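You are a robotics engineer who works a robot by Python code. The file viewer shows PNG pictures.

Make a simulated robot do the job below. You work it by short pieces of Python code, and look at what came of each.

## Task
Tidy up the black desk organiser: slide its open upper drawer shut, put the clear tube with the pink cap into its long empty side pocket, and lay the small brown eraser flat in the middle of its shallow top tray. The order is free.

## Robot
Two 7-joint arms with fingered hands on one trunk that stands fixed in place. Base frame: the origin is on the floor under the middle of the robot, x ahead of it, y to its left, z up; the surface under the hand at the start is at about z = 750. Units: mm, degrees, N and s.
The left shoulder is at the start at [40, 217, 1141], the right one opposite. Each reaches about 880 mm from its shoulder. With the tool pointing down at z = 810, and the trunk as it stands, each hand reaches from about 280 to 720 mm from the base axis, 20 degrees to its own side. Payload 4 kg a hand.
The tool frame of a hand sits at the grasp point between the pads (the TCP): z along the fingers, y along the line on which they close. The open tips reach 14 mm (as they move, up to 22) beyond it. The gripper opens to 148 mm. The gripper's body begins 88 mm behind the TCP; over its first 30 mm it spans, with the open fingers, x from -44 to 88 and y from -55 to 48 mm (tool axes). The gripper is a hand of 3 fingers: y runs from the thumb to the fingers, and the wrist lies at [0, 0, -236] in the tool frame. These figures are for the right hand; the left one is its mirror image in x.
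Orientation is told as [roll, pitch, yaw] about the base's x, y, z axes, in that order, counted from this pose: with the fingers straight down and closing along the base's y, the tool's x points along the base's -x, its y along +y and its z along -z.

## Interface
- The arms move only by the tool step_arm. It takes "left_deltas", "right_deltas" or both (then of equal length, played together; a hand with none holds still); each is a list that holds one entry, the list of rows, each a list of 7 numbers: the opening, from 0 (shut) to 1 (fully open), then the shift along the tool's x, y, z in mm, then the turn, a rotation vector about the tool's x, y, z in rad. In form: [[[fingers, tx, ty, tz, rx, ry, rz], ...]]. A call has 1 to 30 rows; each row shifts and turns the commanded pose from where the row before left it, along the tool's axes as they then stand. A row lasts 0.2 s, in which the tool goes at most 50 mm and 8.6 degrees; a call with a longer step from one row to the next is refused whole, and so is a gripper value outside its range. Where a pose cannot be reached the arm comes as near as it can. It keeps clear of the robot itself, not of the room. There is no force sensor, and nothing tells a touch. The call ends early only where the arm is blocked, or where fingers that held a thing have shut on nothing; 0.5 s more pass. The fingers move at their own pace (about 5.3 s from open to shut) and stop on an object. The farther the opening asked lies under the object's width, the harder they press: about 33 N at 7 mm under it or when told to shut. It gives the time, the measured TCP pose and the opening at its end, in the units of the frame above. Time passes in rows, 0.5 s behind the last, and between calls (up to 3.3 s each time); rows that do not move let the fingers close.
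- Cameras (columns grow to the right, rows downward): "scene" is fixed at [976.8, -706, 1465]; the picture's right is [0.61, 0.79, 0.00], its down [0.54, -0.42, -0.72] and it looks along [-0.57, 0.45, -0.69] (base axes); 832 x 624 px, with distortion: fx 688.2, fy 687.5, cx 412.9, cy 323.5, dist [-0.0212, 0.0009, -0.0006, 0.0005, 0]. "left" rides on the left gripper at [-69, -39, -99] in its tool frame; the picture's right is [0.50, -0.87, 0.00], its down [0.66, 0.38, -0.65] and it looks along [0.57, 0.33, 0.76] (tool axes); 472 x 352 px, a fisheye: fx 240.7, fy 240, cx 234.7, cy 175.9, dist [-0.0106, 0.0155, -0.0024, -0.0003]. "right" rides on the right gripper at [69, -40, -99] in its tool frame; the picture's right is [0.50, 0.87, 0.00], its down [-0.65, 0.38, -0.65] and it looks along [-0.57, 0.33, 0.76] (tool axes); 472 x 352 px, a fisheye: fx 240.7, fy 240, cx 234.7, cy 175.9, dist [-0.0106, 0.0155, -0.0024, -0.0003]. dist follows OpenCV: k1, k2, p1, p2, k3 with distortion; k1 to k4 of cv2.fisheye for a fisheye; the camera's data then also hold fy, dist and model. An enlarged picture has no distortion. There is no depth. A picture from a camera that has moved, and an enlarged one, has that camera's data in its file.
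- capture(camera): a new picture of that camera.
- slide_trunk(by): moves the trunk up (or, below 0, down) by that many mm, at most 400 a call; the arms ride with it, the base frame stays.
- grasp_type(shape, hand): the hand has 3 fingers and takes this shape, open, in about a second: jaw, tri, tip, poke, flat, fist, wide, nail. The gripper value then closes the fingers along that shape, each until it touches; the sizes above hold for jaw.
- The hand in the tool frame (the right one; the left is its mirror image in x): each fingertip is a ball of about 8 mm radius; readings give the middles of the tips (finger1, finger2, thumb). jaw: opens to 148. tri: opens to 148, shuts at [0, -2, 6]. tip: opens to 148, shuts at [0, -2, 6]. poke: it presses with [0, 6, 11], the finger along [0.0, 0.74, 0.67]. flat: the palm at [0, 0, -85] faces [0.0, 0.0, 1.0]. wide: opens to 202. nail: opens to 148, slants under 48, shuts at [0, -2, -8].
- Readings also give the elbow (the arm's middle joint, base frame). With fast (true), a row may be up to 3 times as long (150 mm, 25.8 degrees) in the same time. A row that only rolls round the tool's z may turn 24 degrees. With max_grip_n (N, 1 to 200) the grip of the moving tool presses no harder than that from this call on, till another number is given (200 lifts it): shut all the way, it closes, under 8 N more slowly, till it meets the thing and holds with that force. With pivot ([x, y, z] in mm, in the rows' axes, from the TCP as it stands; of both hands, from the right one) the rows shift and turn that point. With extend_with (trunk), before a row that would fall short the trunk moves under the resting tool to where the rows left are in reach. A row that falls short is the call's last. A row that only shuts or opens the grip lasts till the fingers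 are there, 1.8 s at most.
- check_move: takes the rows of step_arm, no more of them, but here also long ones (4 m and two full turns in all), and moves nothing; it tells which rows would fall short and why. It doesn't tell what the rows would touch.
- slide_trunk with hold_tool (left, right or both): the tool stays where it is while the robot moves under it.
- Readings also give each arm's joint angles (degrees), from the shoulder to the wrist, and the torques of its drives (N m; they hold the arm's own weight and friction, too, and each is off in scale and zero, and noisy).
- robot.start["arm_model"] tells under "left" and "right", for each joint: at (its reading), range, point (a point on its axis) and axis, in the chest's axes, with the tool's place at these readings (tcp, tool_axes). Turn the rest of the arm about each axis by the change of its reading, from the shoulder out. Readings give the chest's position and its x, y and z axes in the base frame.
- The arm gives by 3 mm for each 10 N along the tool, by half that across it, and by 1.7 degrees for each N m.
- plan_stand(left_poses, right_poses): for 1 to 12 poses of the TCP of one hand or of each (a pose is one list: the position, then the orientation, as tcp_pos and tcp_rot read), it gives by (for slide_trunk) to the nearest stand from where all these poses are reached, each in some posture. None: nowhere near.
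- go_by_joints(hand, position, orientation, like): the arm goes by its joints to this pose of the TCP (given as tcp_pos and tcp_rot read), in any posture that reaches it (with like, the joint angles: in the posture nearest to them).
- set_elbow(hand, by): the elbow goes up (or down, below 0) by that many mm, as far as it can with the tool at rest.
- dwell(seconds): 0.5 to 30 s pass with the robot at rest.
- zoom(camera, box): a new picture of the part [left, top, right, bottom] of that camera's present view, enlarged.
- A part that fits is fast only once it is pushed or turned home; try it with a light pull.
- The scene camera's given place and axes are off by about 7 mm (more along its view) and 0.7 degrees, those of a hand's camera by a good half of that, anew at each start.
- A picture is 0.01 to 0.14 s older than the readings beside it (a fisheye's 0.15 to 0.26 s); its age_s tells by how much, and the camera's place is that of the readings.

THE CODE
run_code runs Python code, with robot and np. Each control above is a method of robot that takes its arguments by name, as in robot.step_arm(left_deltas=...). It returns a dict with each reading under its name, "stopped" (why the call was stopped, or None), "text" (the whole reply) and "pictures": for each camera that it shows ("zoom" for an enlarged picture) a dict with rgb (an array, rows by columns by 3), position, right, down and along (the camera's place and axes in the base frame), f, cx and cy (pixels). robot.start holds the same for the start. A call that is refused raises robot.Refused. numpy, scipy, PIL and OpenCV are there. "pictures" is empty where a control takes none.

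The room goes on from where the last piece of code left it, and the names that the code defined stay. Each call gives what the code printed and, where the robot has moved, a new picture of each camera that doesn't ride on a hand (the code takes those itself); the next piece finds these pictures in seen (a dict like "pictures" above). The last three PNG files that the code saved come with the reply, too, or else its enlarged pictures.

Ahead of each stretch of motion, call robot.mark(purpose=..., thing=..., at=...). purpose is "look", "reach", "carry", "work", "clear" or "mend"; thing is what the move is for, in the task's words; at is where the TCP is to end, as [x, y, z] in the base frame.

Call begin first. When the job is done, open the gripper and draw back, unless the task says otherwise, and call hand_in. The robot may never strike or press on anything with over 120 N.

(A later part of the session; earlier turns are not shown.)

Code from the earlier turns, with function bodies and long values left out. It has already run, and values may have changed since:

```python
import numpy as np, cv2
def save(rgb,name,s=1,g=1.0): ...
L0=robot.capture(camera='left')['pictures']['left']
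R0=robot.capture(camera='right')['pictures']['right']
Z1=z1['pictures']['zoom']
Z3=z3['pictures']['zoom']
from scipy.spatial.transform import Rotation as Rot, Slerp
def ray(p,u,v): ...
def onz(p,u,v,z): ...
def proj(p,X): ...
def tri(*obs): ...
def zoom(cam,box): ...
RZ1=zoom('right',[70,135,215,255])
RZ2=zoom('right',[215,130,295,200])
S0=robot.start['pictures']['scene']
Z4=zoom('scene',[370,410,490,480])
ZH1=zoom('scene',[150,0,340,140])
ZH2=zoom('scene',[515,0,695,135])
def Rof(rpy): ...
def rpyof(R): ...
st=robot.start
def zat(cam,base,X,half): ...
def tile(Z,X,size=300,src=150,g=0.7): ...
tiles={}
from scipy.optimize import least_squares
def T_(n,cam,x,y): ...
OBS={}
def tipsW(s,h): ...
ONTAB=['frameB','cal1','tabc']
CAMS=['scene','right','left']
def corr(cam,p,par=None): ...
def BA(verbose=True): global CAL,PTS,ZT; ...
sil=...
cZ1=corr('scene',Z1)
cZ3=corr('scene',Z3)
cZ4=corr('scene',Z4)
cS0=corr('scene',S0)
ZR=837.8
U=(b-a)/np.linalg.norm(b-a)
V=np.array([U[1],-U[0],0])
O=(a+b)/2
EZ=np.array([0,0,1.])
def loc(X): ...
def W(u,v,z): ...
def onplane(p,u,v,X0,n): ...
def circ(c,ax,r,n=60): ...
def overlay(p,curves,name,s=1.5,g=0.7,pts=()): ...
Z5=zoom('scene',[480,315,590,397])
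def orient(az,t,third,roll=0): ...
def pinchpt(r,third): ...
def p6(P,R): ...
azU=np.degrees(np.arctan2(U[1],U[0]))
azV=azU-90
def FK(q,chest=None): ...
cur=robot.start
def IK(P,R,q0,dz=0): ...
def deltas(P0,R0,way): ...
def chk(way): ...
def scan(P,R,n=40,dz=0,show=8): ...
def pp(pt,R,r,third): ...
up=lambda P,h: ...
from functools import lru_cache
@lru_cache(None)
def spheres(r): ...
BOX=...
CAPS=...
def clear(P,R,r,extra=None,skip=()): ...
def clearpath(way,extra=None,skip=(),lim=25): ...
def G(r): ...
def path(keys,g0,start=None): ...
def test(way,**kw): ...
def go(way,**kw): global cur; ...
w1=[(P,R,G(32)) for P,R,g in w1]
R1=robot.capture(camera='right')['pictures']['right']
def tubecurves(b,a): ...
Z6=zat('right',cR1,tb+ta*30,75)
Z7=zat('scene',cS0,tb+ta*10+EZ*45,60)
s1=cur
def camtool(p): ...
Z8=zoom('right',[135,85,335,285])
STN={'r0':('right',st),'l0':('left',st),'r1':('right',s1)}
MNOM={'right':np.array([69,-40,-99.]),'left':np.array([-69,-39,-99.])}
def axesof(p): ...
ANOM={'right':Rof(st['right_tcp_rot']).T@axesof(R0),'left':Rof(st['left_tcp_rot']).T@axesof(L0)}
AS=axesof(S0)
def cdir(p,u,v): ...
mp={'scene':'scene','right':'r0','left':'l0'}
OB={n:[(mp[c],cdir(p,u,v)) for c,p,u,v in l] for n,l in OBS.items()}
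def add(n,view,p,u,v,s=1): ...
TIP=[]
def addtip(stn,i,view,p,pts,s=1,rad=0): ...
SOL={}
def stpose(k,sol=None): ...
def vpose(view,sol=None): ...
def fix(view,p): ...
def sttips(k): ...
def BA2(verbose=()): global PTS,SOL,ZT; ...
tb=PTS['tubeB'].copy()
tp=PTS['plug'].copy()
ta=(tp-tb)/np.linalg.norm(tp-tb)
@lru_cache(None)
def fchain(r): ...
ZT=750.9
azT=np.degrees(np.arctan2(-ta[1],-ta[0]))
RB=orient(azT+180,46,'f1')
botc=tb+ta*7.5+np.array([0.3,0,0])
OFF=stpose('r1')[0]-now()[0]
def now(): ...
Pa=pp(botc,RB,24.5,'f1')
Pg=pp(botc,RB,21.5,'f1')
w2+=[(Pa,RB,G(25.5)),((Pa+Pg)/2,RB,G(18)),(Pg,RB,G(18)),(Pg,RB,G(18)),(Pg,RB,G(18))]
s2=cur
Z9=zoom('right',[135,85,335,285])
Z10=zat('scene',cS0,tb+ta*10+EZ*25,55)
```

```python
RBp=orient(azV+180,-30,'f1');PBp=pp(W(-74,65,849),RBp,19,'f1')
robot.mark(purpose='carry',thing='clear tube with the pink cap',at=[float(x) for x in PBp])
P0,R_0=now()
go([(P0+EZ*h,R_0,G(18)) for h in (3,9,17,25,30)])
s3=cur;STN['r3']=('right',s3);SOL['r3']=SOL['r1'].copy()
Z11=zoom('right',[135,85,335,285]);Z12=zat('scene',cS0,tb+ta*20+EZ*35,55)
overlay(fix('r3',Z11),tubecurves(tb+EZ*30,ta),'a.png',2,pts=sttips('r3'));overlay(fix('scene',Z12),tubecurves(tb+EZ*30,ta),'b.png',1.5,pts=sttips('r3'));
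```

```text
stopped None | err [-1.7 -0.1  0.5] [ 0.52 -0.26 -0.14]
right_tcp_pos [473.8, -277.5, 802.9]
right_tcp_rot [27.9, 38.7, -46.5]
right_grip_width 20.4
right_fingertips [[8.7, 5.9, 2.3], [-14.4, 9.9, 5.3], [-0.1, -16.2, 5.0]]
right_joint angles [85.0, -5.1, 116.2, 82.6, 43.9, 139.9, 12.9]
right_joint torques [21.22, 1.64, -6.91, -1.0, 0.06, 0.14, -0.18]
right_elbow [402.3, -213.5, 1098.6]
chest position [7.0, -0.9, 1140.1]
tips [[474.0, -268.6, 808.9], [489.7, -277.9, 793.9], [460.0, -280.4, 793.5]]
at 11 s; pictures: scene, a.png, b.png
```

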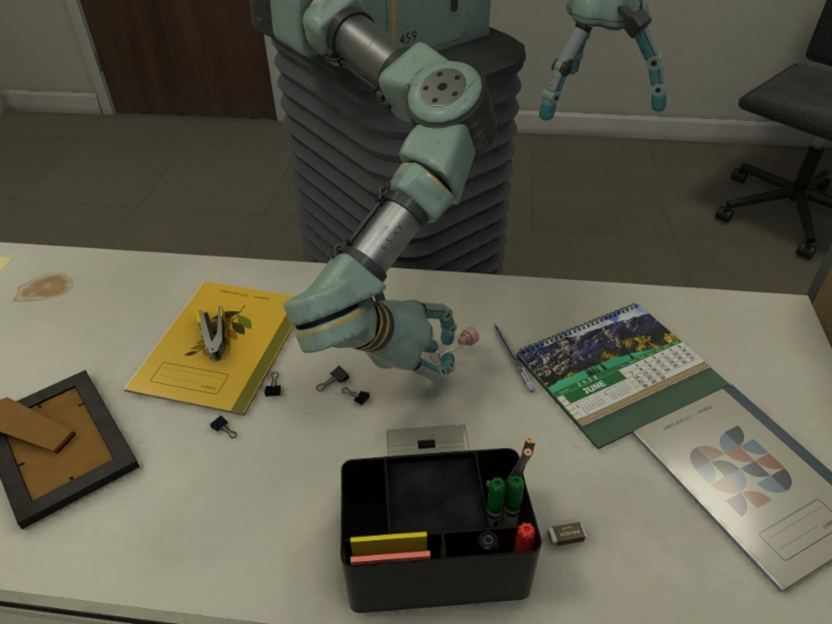

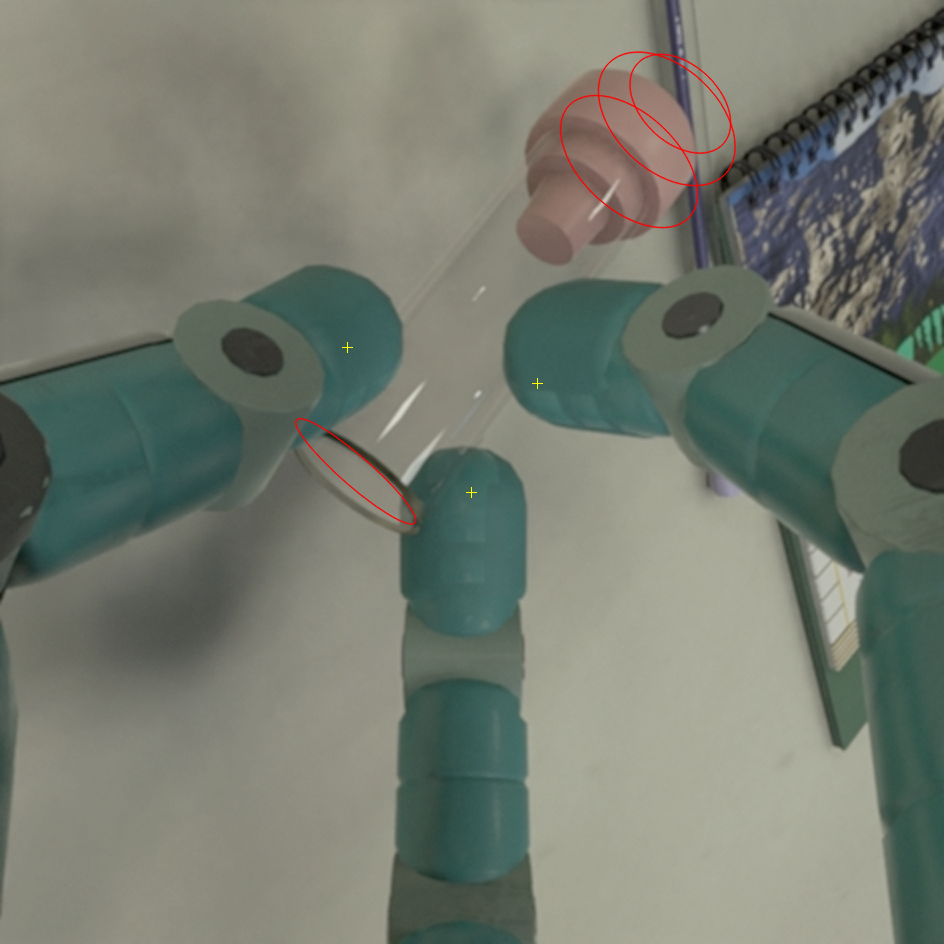

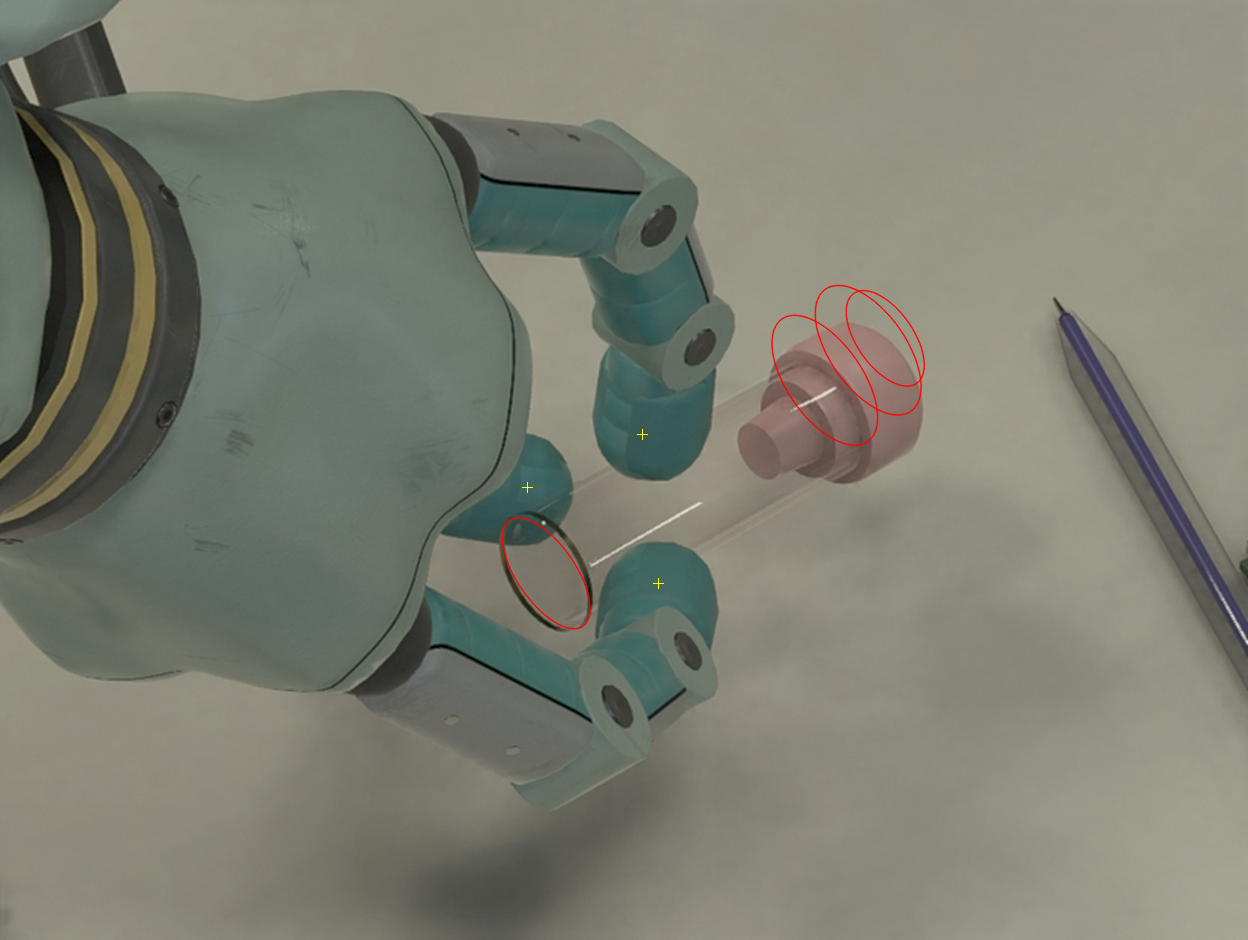

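```python
add('cal1','r3',Z11,836,746,2);add('calc','r3',Z11,724,192,2)
add('calc','r2',Z9,845,194,2);add('plug','r2',Z9,568,232,2);add('tubeB','r2',Z9,351,474,2)
add('plug3','r3',Z11,545,236,2);add('plug3','scene',Z12,759,451,1.5)
add('tubeB3','r3',Z11,358,477,2);add('tubeB3','scene',Z12,546,571,1.5)
BA2(verbose=('tubeB','plug3','tubeB3','divR','drTL','drTR'))
P3,R3=stpose('r3')
hb=R3.T@(PTS['tubeB3']-P3);ha=R3.T@(PTS['plug3']-PTS['tubeB3']);print(np.linalg.norm(ha));ha/=np.linalg.norm(ha)
print('tube in tool',hb.round(1),ha.round(3),'phi',np.degrees(np.arccos(ha[2])),'az',np.degrees(np.arctan2(ha[1],ha[0])))
def reframe():
    global U,V,O,ZR,azU,azV,cZ1,cZ3,cZ4,cS0
    cZ1,cZ3,cZ4,cS0=[fix('scene',p) for p in (Z1,Z3,Z4,S0)]
    ZR=PTS['divR'][2]
    a=onz(cZ4,158/1.5,592/1.5,ZR);b=onz(cZ4,1090/1.5,522/1.5,ZR)
    U=(b-a)/np.linalg.norm(b-a);V=np.array([U[1],-U[0],0]);O=(a+b)/2;O[2]=0
    azU=np.degrees(np.arctan2(U[1],U[0]));azV=azU-90
    print('O',O.round(1),azU.round(2),ZR.round(1),ZT.round(1))
reframe()
BOX0=dict(BOX);CAPS0=dict(CAPS)
def shiftz():
    global BOX,CAPS
    d=ZR-837.8
    BOX={k:b[:4]+(b[4]+d,b[5]+d) for k,b in BOX0.items()};CAPS={k:(np.array(a)+d*EZ,np.array(b)+d*EZ,r) for k,(a,b,r) in CAPS0.items()}
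shiftz()
for n,(u,v) in dict(divLb_in=(306,553),leftb=(106,573),left1in=(104,280),front1in=(150,225)).items(): print(n,loc(onz(cZ1,u/1.5,v/1.5,ZR)))
held=np.array([list(p)+[0.1] for s,r in ((0,10.2),(20,10.2),(40,10.2),(62,12.2),(72,12.2),(76,9)) for p in circ(hb+ha*s,ha,r,13)])
for gam in (20,25,30,35):
  for hv in (8,6,4):
    R=orient(azV+180,-gam,'f1');P=pp(W(-73.8,66,ZR+hv),R,20.5,'f1')
    cap=P+R@(hb+ha*76)
    print(gam,hv,'cap',loc(cap),'slant',np.degrees(np.arccos(-(R@ha)[2])).round(1),clearpath([(P,R,G(20.5))],held,lim=8))
```

```text
tubeB [ 475.5 -288.6  760.7] [('scene', 0.2), ('r0', 0.4), ('r2', 0.1)]
drTL [ 556.3 -429.   823.1] [('scene', 0.3), ('r0', 0.2)]
drTR [ 607.7 -350.7  823.2] [('scene', 0.0), ('r0', 0.0)]
divR [ 650.5 -375.6  839.3] [('scene', 0.2), ('r0', 0.2)]
plug3 [ 473.5 -242.1  787.5] [('r3', 0.0), ('scene', 0.1)]
tubeB3 [ 475.9 -288.9  791.6] [('r3', 0.0), ('scene', 0.1)]
tip resid max/mean 2.06 0.5
{'scene': [-2.92, 0.54, 5.59, 0.37, -0.31, 0.53], 'right': [1.19, -3.87, 3.65, 0.26, 0.01, 0.03], 'left': [1.12, 2.28, -4.48, 0.22, 0.15, 0.11], 'r0': [0.0, 0.45, 0.05, -0.05, -0.06, 0.07], 'l0': [-0.14, -1.45, 0.78, -0.04, -0.03, 0.04], 'r1': [0.43, 0.47, -0.92, 0.03, 0.06, 0.0], 'r2': [-1.03, 0.41, 0.7, 0.08, -0.04, -0.07], 'r3': [0.96, 0.15, -0.64, -0.02, 0.02, 0.02]} ZT 751.55
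47.08432772651348
tube in tool [-13.8  -7.5  -1.1] [0.536 0.32  0.781] phi 38.64710793459507 az 30.865478807606497
O [ 623.4 -417.2    0. ] 56.73 839.3 751.6
divLb_in [-51.3  93.9 839.3]
leftb [-96.   94.8 839.3]
left1in [-95.8  16.9 839.3]
front1in [-84.3   1.8 839.3]
20 8 cap [-72.7  44.4 783.9] slant 18.7 {'wallL': (1.3, 'th_dist', 0), 'divL': (1.3, 'f2_dist', 0), 'front': (5.7, 'f1_mid', 0)}
20 6 cap [-72.7  44.4 781.9] slant 18.7 {'divL': (-0.4, 'f2_dist', 0), 'wallL': (-0.3, 'th_dist', 0), 'front': (4.4, 'f1_mid', 0)}
20 4 cap [-72.7  44.4 779.9] slant 18.7 {'divL': (-1.9, 'f2_dist', 0), 'wallL': (-1.8, 'th_dist', 0), 'front': (3.0, 'f1_mid', 0)}
25 8 cap [-72.7  50.1 782.2] slant 13.7 {'wallL': (1.3, 'th_dist', 0), 'divL': (1.3, 'f2_dist', 0), 'front': (2.1, 'f1_mid', 0)}
25 6 cap [-72.7  50.1 780.2] slant 13.7 {'divL': (-0.4, 'f2_dist', 0), 'wallL': (-0.3, 'th_dist', 0), 'front': (0.6, 'f1_mid', 0)}
25 4 cap [-72.7  50.1 778.2] slant 13.7 {'divL': (-1.9, 'f2_dist', 0), 'wallL': (-1.8, 'th_dist', 0), 'front': (-0.7, 'f1_mid', 0)}
30 8 cap [-72.7  55.8 781.1] slant 8.7 {'front': (-1.9, 'f1_mid', 0), 'wallL': (1.3, 'th_dist', 0), 'divL': (1.3, 'f2_dist', 0)}
30 6 cap [-72.7  55.8 779.1] slant 8.7 {'front': (-3.6, 'f1_mid', 0), 'divL': (-0.4, 'f2_dist', 0), 'wallL': (-0.3, 'th_dist', 0)}
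30 4 cap [-72.7  55.8 777.1] slant 8.7 {'front': (-5.0, 'f1_mid', 0), 'divL': (-1.9, 'f2_dist', 0), 'wallL': (-1.8, 'th_dist', 0)}
35 8 cap [-72.7  61.6 780.4] slant 3.7 {'front': (-5.9, 'f1_mid', 0), 'wallL': (1.3, 'th_dist', 0), 'divL': (1.3, 'f2_dist', 0)}
35 6 cap [-72.7  61.6 778.4] slant 3.7 {'front': (-7.9, 'f1_mid', 0), 'divL': (-0.4, 'f2_dist', 0), 'wallL': (-0.3, 'th_dist', 0)}
35 4 cap [-72.7  61.6 776.4] slant 3.7 {'front': (-9.3, 'f1_mid', 0), 'divL': (-1.9, 'f2_dist', 0), 'wallL': (-1.8, 'th_dist', 0)}
at 11 s; pictures: none, as the robot has not moved
```

```python
from scipy.optimize import minimize
def posef(x):
    R=orient(azV+180+x[0],-x[1],'f1',x[2]);return pp(W(x[3],x[4],ZR+x[5]),R,20.5,'f1'),R
def cost(x):
    P,R=posef(x)
    c=min(min(v[0] for v in clear(P,R,r,held).values()) for r in (20.5,24))
    return (P+held[:,:3]@R.T)[:,2].min()-753.8+8*max(0,2.5-c)
for y0 in (0,-30,30):
    s=minimize(cost,[y0,20,0,-73.7,68,10],method='Nelder-Mead',options=dict(maxfev=700,initial_simplex=np.array([y0,20,0,-73.7,68,10])+np.vstack([np.zeros(6),np.diag([8,5,5,3,5,3])])))
    print(s.x.round(1),s.fun.round(1))
Pin,Rin=posef([0,25,0,-73.7,72,9.5]);print(cost([0,25,0,-73.7,72,9.5]),clearpath([(Pin,Rin,G(20.5)),(Pin,Rin,G(25))],held,lim=15))
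dn=Rin@ha
Pab=Pin-dn*30+EZ*42
OFF=SOL['r3'][:3].copy()
P0,R_0=now()
mid=Slerp([0,1],Rot.from_matrix([R_0,Rin]))(0.45).as_matrix()
w4=path([(8,np.array([520,-360,895.]),mid,G(18)),(18,Pab,Rin,G(18))],G(18))
test(w4,extra=held,lim=40)
print(loc(Pab+Rin@(hb+76*ha)))
```

```text
[-11.3  29.8   0.  -74.   73.9   9.4] 27.4
[-20.3  25.2   6.1 -81.1  66.5   8.6] 26.9
[ 10.3  30.4  -4.3 -69.9  76.4   9.1] 27.1
28.59819745594648 {'wallL': (2.5, 'th_dist', 1), 'divL': (2.5, 'f2_dist', 0), 'front': (3.9, 'f1_mid', 1), 'mid': (8.9, 'held', 0)}
rows 18 max step 26.5 6.5
every row is in reach
{'divL': (8.7, 'held', 13), 'front': (10.0, 'held', 13), 'mid': (20.0, 'held', 13), 'wallL': (21.0, 'held', 17), 'drawer': (21.4, 'held', 11), 'yellow': (23.4, 'held', 17), 'table': (24.2, 'held', 0), 'back': (25.1, 'held', 17)}
[-72.8  63.1 854.9]
at 11 s; pictures: scene
```

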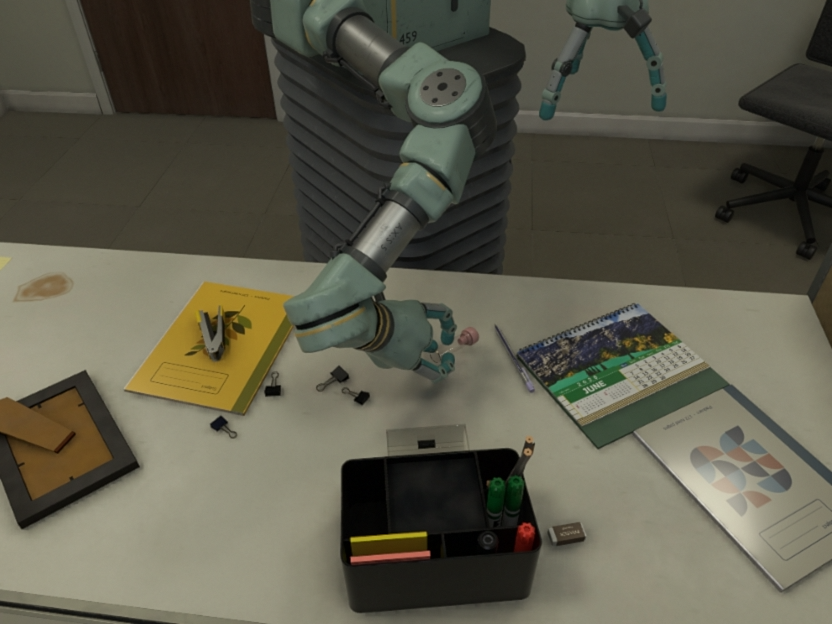

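```python
Pab=Pin-dn*25+EZ*52
w4=path([(8,np.array([515,-370,918.]),mid,G(18)),(18,Pab,Rin,G(18))],G(18))
test(w4+[(Pin,Rin,G(18))],extra=held,lim=-1);cp=clearpath(w4,held,lim=30);print(cp)
assert min(v[0] for v in cp.values())>15
go(w4)
s4=cur;STN['r4']=('right',s4)
R4=robot.capture(camera='right')['pictures']['right']
Z13=zoom('right',[110,60,360,310]);Z14=zoom('scene',[290,420,490,570])
def orgcurves():
    return [np.array([W(u,v,ZR) for u,v in q]) for q in ([(-96,2),(-51.3,2),(-51.3,95),(-96,95),(-96,2)],[(-48.6,2),(48.6,2),(48.6,95),(-48.6,95),(-48.6,2)])]
P4,R4_=stpose('r4')
cs=orgcurves()+tubecurves(P4+R4_@hb,R4_@ha)
overlay(fix('r4',Z13),cs,'a.png',2,0.5);overlay(fix('scene',Z14),cs,'b.png',1.5,0.55);
```

```text
rows 19 max step 76.5 6.5
every row is in reach
{}
{'divL': (17.8, 'held', 13), 'front': (18.2, 'held', 13), 'wallL': (25.0, 'held', 17), 'table': (25.5, 'held', 0), 'yellow': (26.9, 'held', 17), 'mid': (29.0, 'held', 13), 'back': (29.6, 'held', 17)}
stopped None | err [ 0.5 -1.1  1.3] [-0.25  0.17  0.17]
right_tcp_pos [637.6, -516.6, 928.2]
right_tcp_rot [-13.4, -21.3, -0.5]
right_grip_width 19.1
right_fingertips [[10.1, 6.1, 3.7], [-15.0, 10.1, 6.1], [0.0, -16.1, 5.6]]
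right_joint angles [84.1, -3.7, 78.5, 69.7, 85.5, 91.3, 0.8]
right_joint torques [21.7, 1.85, -7.69, 0.5, 0.37, -0.54, -0.28]
right_elbow [403.3, -218.9, 1107.7]
chest position [6.2, -0.5, 1140.3]
tips [[630.1, -511.5, 919.9], [654.7, -508.3, 925.9], [638.1, -533.6, 926.6]]
at 15 s; pictures: scene, a.png, b.png
```

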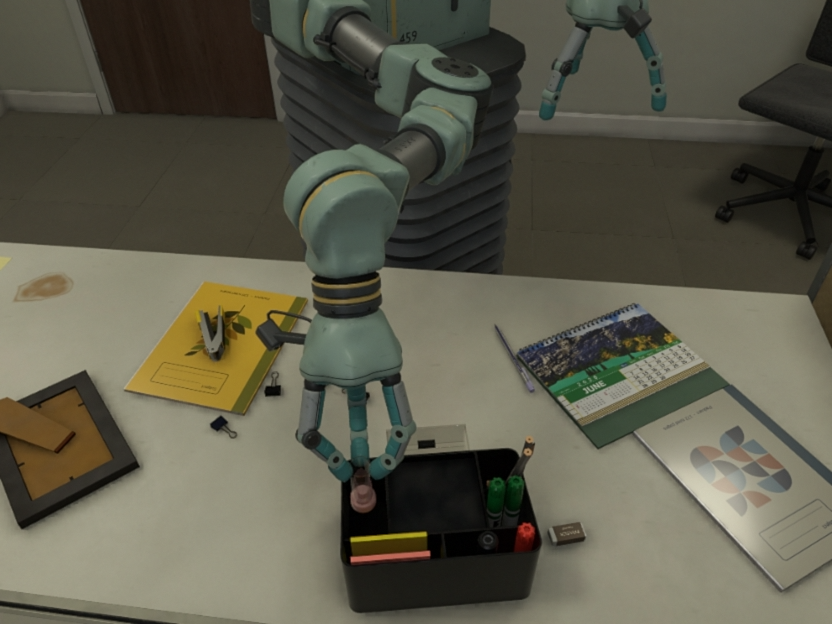

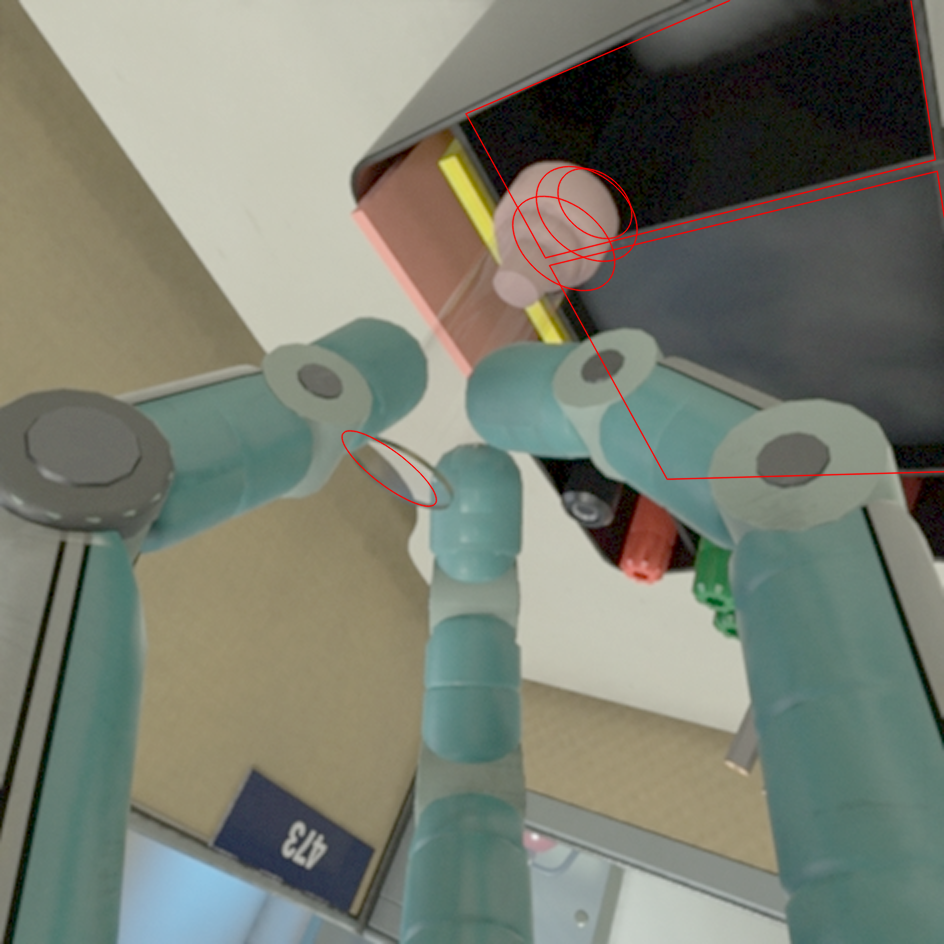

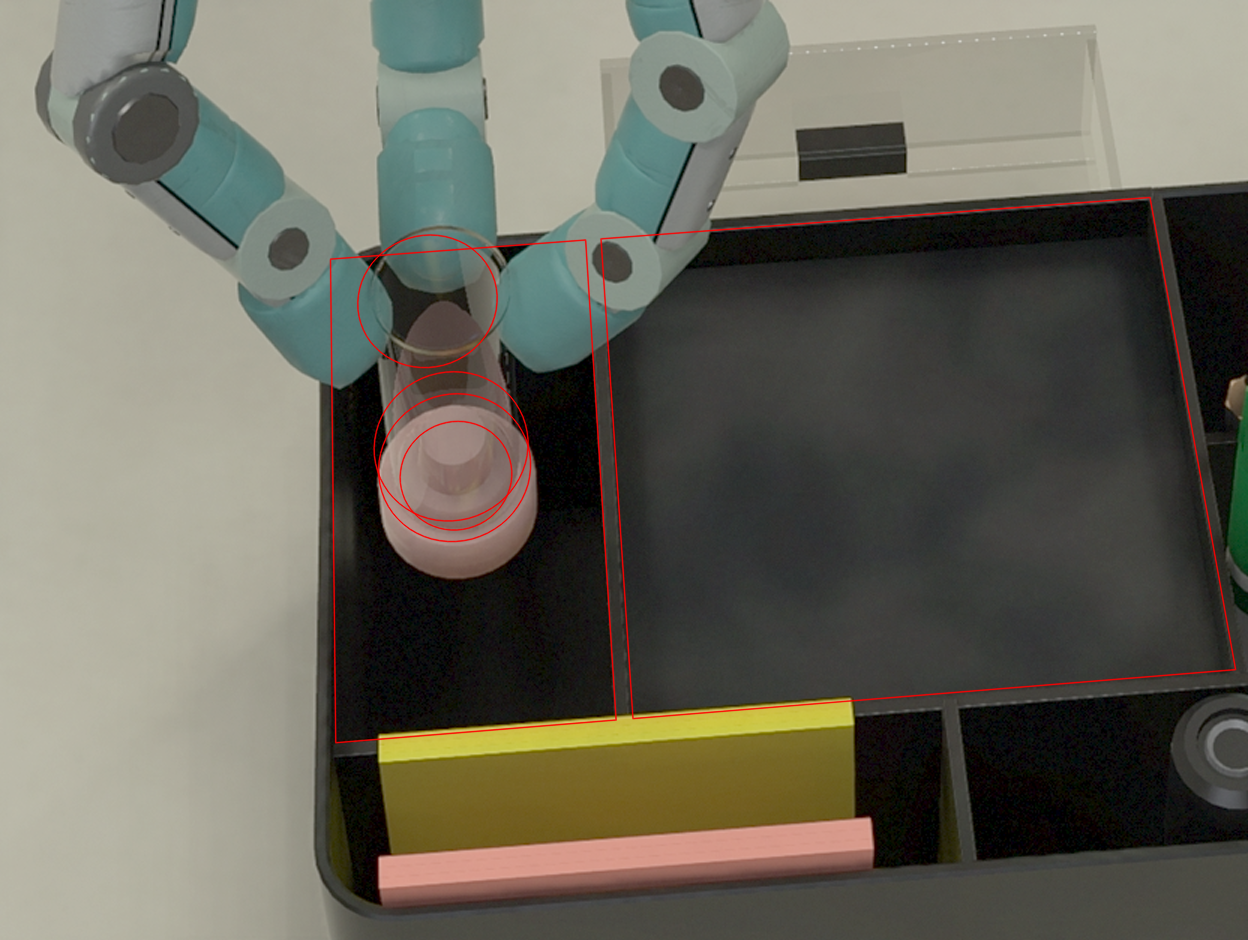

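```python
add('black','r4',Z13,587,508,2);add('red','r4',Z13,643,574,2);add('green1','r4',Z13,716,603,2);add('pa','r4',Z13,737,768,2)
add('pinkc','scene',Z14,379,889,1.5);add('pinkc','r4',Z13,352,215,2);add('pinkc','r0',RZ1,223,439,2)
add('plug4','r4',Z13,516,288,2);add('plug4','scene',Z14,454,436,1.5)
add('tubeB4','r4',Z13,403,472,2);add('tubeB4','scene',Z14,441,291,1.5)
BA2(verbose=('plug4','tubeB4','pinkc'));reframe();shiftz()
P4,R4_=stpose('r4')
hb=R4_.T@(PTS['tubeB4']-P4);ha=R4_.T@(PTS['plug4']-PTS['tubeB4']);print(np.linalg.norm(ha));ha/=np.linalg.norm(ha)
print('tube in tool',hb.round(1),'phi',np.degrees(np.arccos(ha[2])))
held=np.array([list(p)+[0.1] for s,r in ((0,10.2),(20,10.2),(40,10.2),(62,12.2),(72,12.2),(76,9)) for p in circ(hb+ha*s,ha,r,13)])
OFF=SOL['r4'][:3].copy()
Pin,Rin=posef([0,20,0,-73.7,64,9.5])
print('cap',loc(Pin+Rin@(hb+76*ha)),'end',loc(Pin+Rin@hb),'slant',np.degrees(np.arccos(-(Rin@ha)[2])))
w5=path([(9,Pin,Rin,G(18))],G(18));test(w5,extra=held,lim=15)
```

```text
pinkc [ 683.5 -562.2  856.1] [('scene', 0.3), ('r4', 0.2), ('r0', 0.5)]
plug4 [ 643.  -518.4  886.9] [('r4', 0.1), ('scene', 0.3)]
tubeB4 [ 648.8 -520.7  934.5] [('r4', 0.1), ('scene', 0.3)]
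tip resid max/mean 2.09 0.49
{'scene': [-2.42, 0.73, 4.93, 0.38, -0.35, 0.54], 'right': [1.27, -3.88, 3.52, 0.24, -0.01, 0.04], 'left': [1.08, 2.32, -4.49, 0.24, 0.16, 0.13], 'r0': [-0.09, 0.36, 0.29, -0.09, -0.05, 0.08], 'l0': [-0.01, -1.47, 0.87, -0.05, -0.03, 0.03], 'r1': [0.52, 0.28, -0.87, 0.04, 0.05, 0.01], 'r2': [-0.92, 0.22, 0.72, 0.08, -0.04, -0.06], 'r3': [1.06, -0.01, -0.61, -0.02, 0.01, 0.02], 'r4': [-0.35, 0.63, -0.43, 0.05, -0.03, -0.02]} ZT 751.66
O [ 623.7 -417.5    0. ] 56.72 839.5 751.7
47.99261925701479
tube in tool [-13.2  -4.9  -1. ] phi 32.25836487114807
cap [-73.1  49.  782.6] end [-71.4  65.1 856.8] slant 12.301939952968725
rows 9 max step 12.9 0.8
every row is in reach
{'divL': (3.3, 'f2_dist', 8), 'wallL': (3.5, 'th_dist', 8), 'front': (7.4, 'f1_mid', 8), 'mid': (9.1, 'held', 7)}
at 15 s; pictures: scene
```

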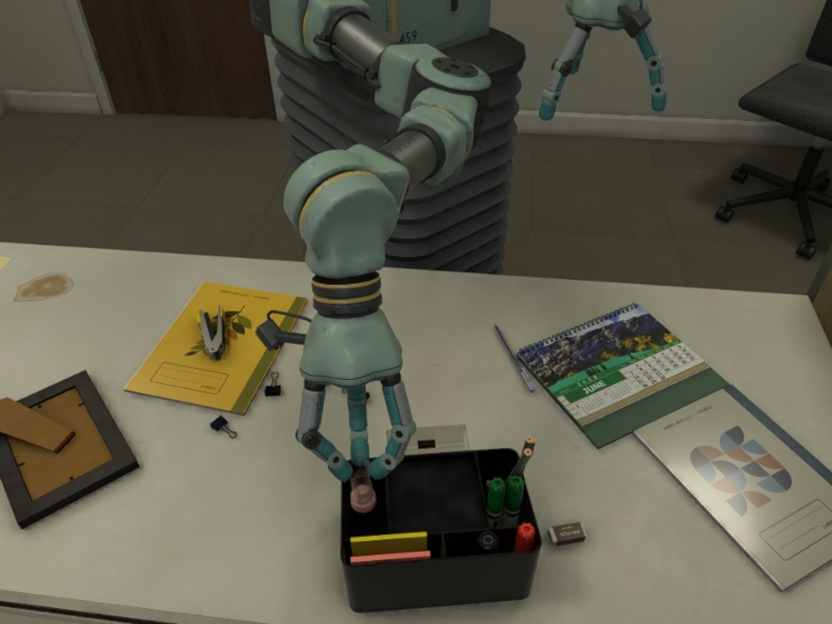

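```python
Pin,Rin=posef([0,17,0,-73.9,54,8.8])
w5=path([(9,Pin,Rin,G(18))],G(18));cp=clearpath(w5+[(Pin,Rin,G(25))],held,lim=15);print(cp)
t=robot.check_move(right_deltas=[deltas(*now(),w5)])['text'];print(t)
assert min(v[0] for v in cp.values())>1.2 and t.startswith('every')
robot.mark(purpose='carry',thing='clear tube with the pink cap',at=[float(x) for x in Pin])
go(w5+[(Pin,Rin,G(18)),(Pin,Rin,G(18)),(Pin,Rin,G(25)),(Pin,Rin,G(25))])
s5=cur;STN['r5']=('right',s5)
Z15=zoom('right',[110,30,360,280]);Z16=zoom('scene',[290,450,490,600])
overlay(fix('r5',Z15),orgcurves(),'a.png',2,0.5);overlay(fix('scene',Z16),orgcurves(),'b.png',1.5,0.5);
```

```text
{'front': (-2.5, 'f1_dist', 9), 'wallL': (1.5, 'th_dist', 9), 'divL': (1.5, 'f2_dist', 9), 'mid': (9.3, 'held', 7)}
every row is in reach
right fingertips at the last pose, as now bent (base frame): [[612.0, -496.0, 844.0], [637.0, -493.0, 848.0], [620.0, -519.0, 848.0]]
Traceback (most recent call last):
  File "code29", line 5, in <module>
    assert min(v[0] for v in cp.values())>1.2 and t.startswith('every')
           ^^^^^^^^^^^^^^^^^^^^^^^^^^^^^^^^^^^^^^^^^^^^^^^^^^^^^^^^^^^^
AssertionError
at 15 s; pictures: scene
```

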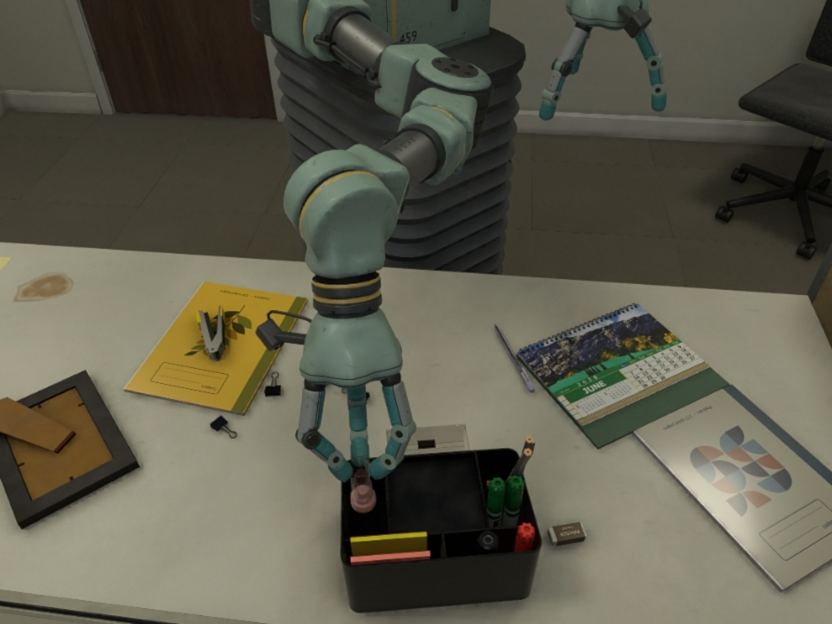

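```python
Pin,Rin=posef([0,19,0,-73.9,65,9.0])
w5=path([(9,Pin,Rin,G(18))],G(18));cp=clearpath(w5+[(Pin,Rin,G(25))],held,lim=15);print(cp)
t=robot.check_move(right_deltas=[deltas(*now(),w5)])['text'];print(t)
assert min(v[0] for v in cp.values())>1.2 and t.startswith('every')
robot.mark(purpose='carry',thing='clear tube with the pink cap',at=[float(x) for x in Pin])
go(w5+[(Pin,Rin,G(18)),(Pin,Rin,G(18)),(Pin,Rin,G(25)),(Pin,Rin,G(25))])
s5=cur;STN['r5']=('right',s5)
Z15=zoom('right',[110,30,360,280]);Z16=zoom('scene',[290,450,490,600])
overlay(fix('r5',Z15),orgcurves(),'a.png',2,0.5);overlay(fix('scene',Z16),orgcurves(),'b.png',1.5,0.5);
```

```text
{'wallL': (1.8, 'th_dist', 9), 'divL': (1.8, 'f2_dist', 9), 'front': (2.9, 'f1_mid', 9), 'mid': (9.3, 'held', 7)}
every row is in reach
right fingertips at the last pose, as now bent (base frame): [[621.0, -502.0, 843.0], [646.0, -499.0, 848.0], [629.0, -525.0, 848.0]]
stopped None | err [ 1.5  2.  -0.3] [ 0.06 -0.13  0.09]
right_tcp_pos [629.6, -507.2, 851.0]
right_tcp_rot [-9.7, -16.5, -1.8]
right_grip_width 36.2
right_fingertips [[21.0, 11.9, 6.2], [-22.4, 13.4, 5.7], [-0.6, -26.7, 6.2]]
right_joint angles [78.3, -1.7, 80.7, 64.1, 87.3, 90.2, 4.5]
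right_joint torques [21.6, 3.54, -7.27, 0.74, 0.11, -0.55, -0.2]
right_elbow [397.2, -234.8, 1070.5]
chest position [6.2, -0.5, 1140.3]
tips [[612.1, -496.0, 837.3], [653.7, -495.7, 849.8], [629.8, -534.6, 849.6]]
at 19 s; pictures: scene, a.png, b.png
```

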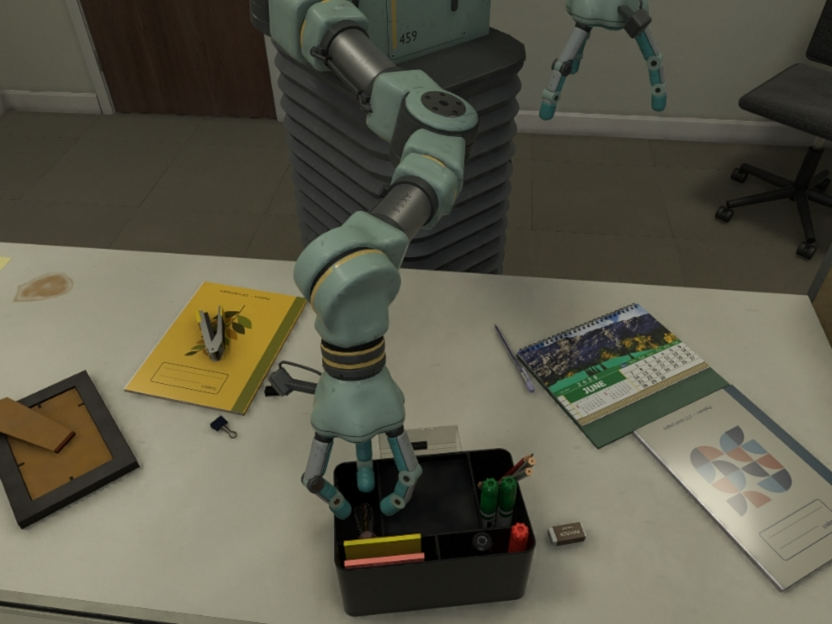

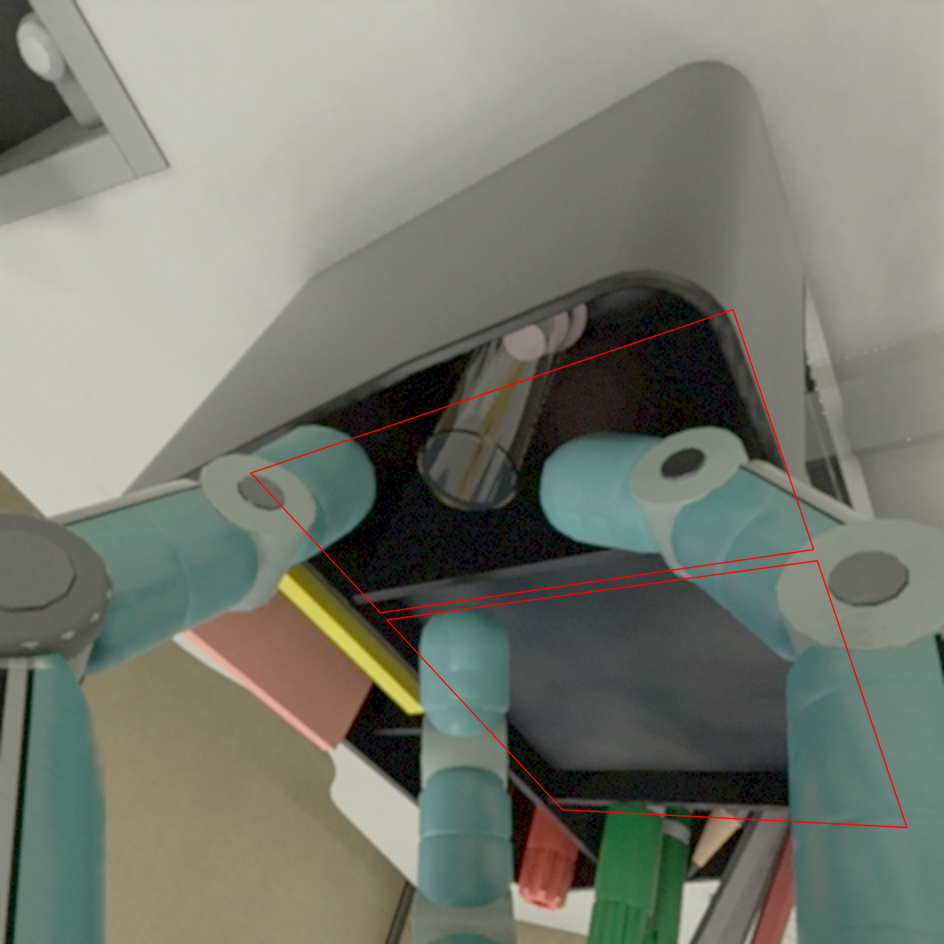

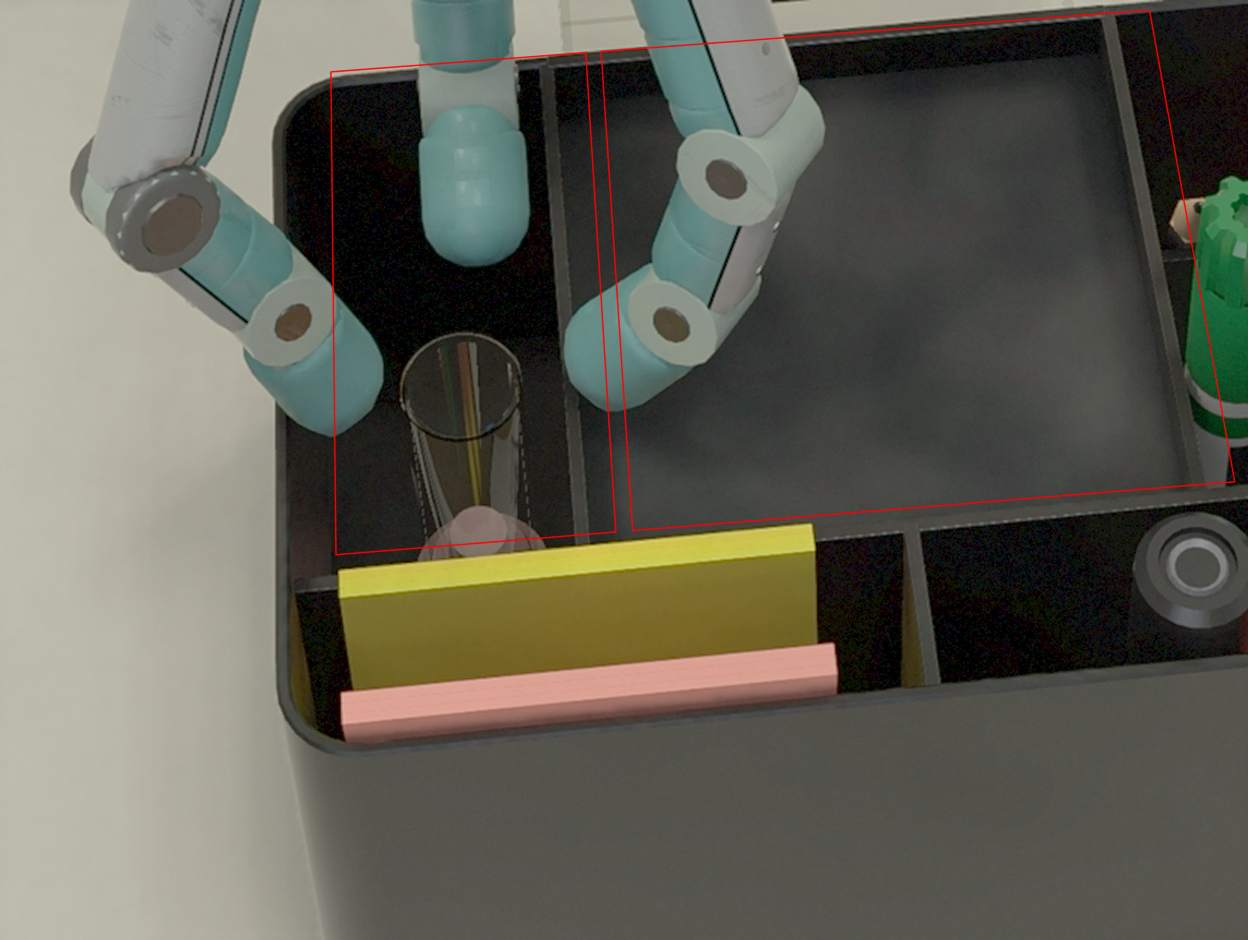

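```python
Z17=zoom('scene',[320,410,600,620]);save(Z17['rgb'],'a.png',1.5,0.5)
R5=robot.capture(camera='right')['pictures']['right'];save(R5['rgb'],'b.png',2,0.6)
Z18=zoom('scene',[455,435,595,555]);save(Z18['rgb'],'c.png',1.5,0.6)
```

```text
at 19 s; pictures: a.png, b.png, c.png
```

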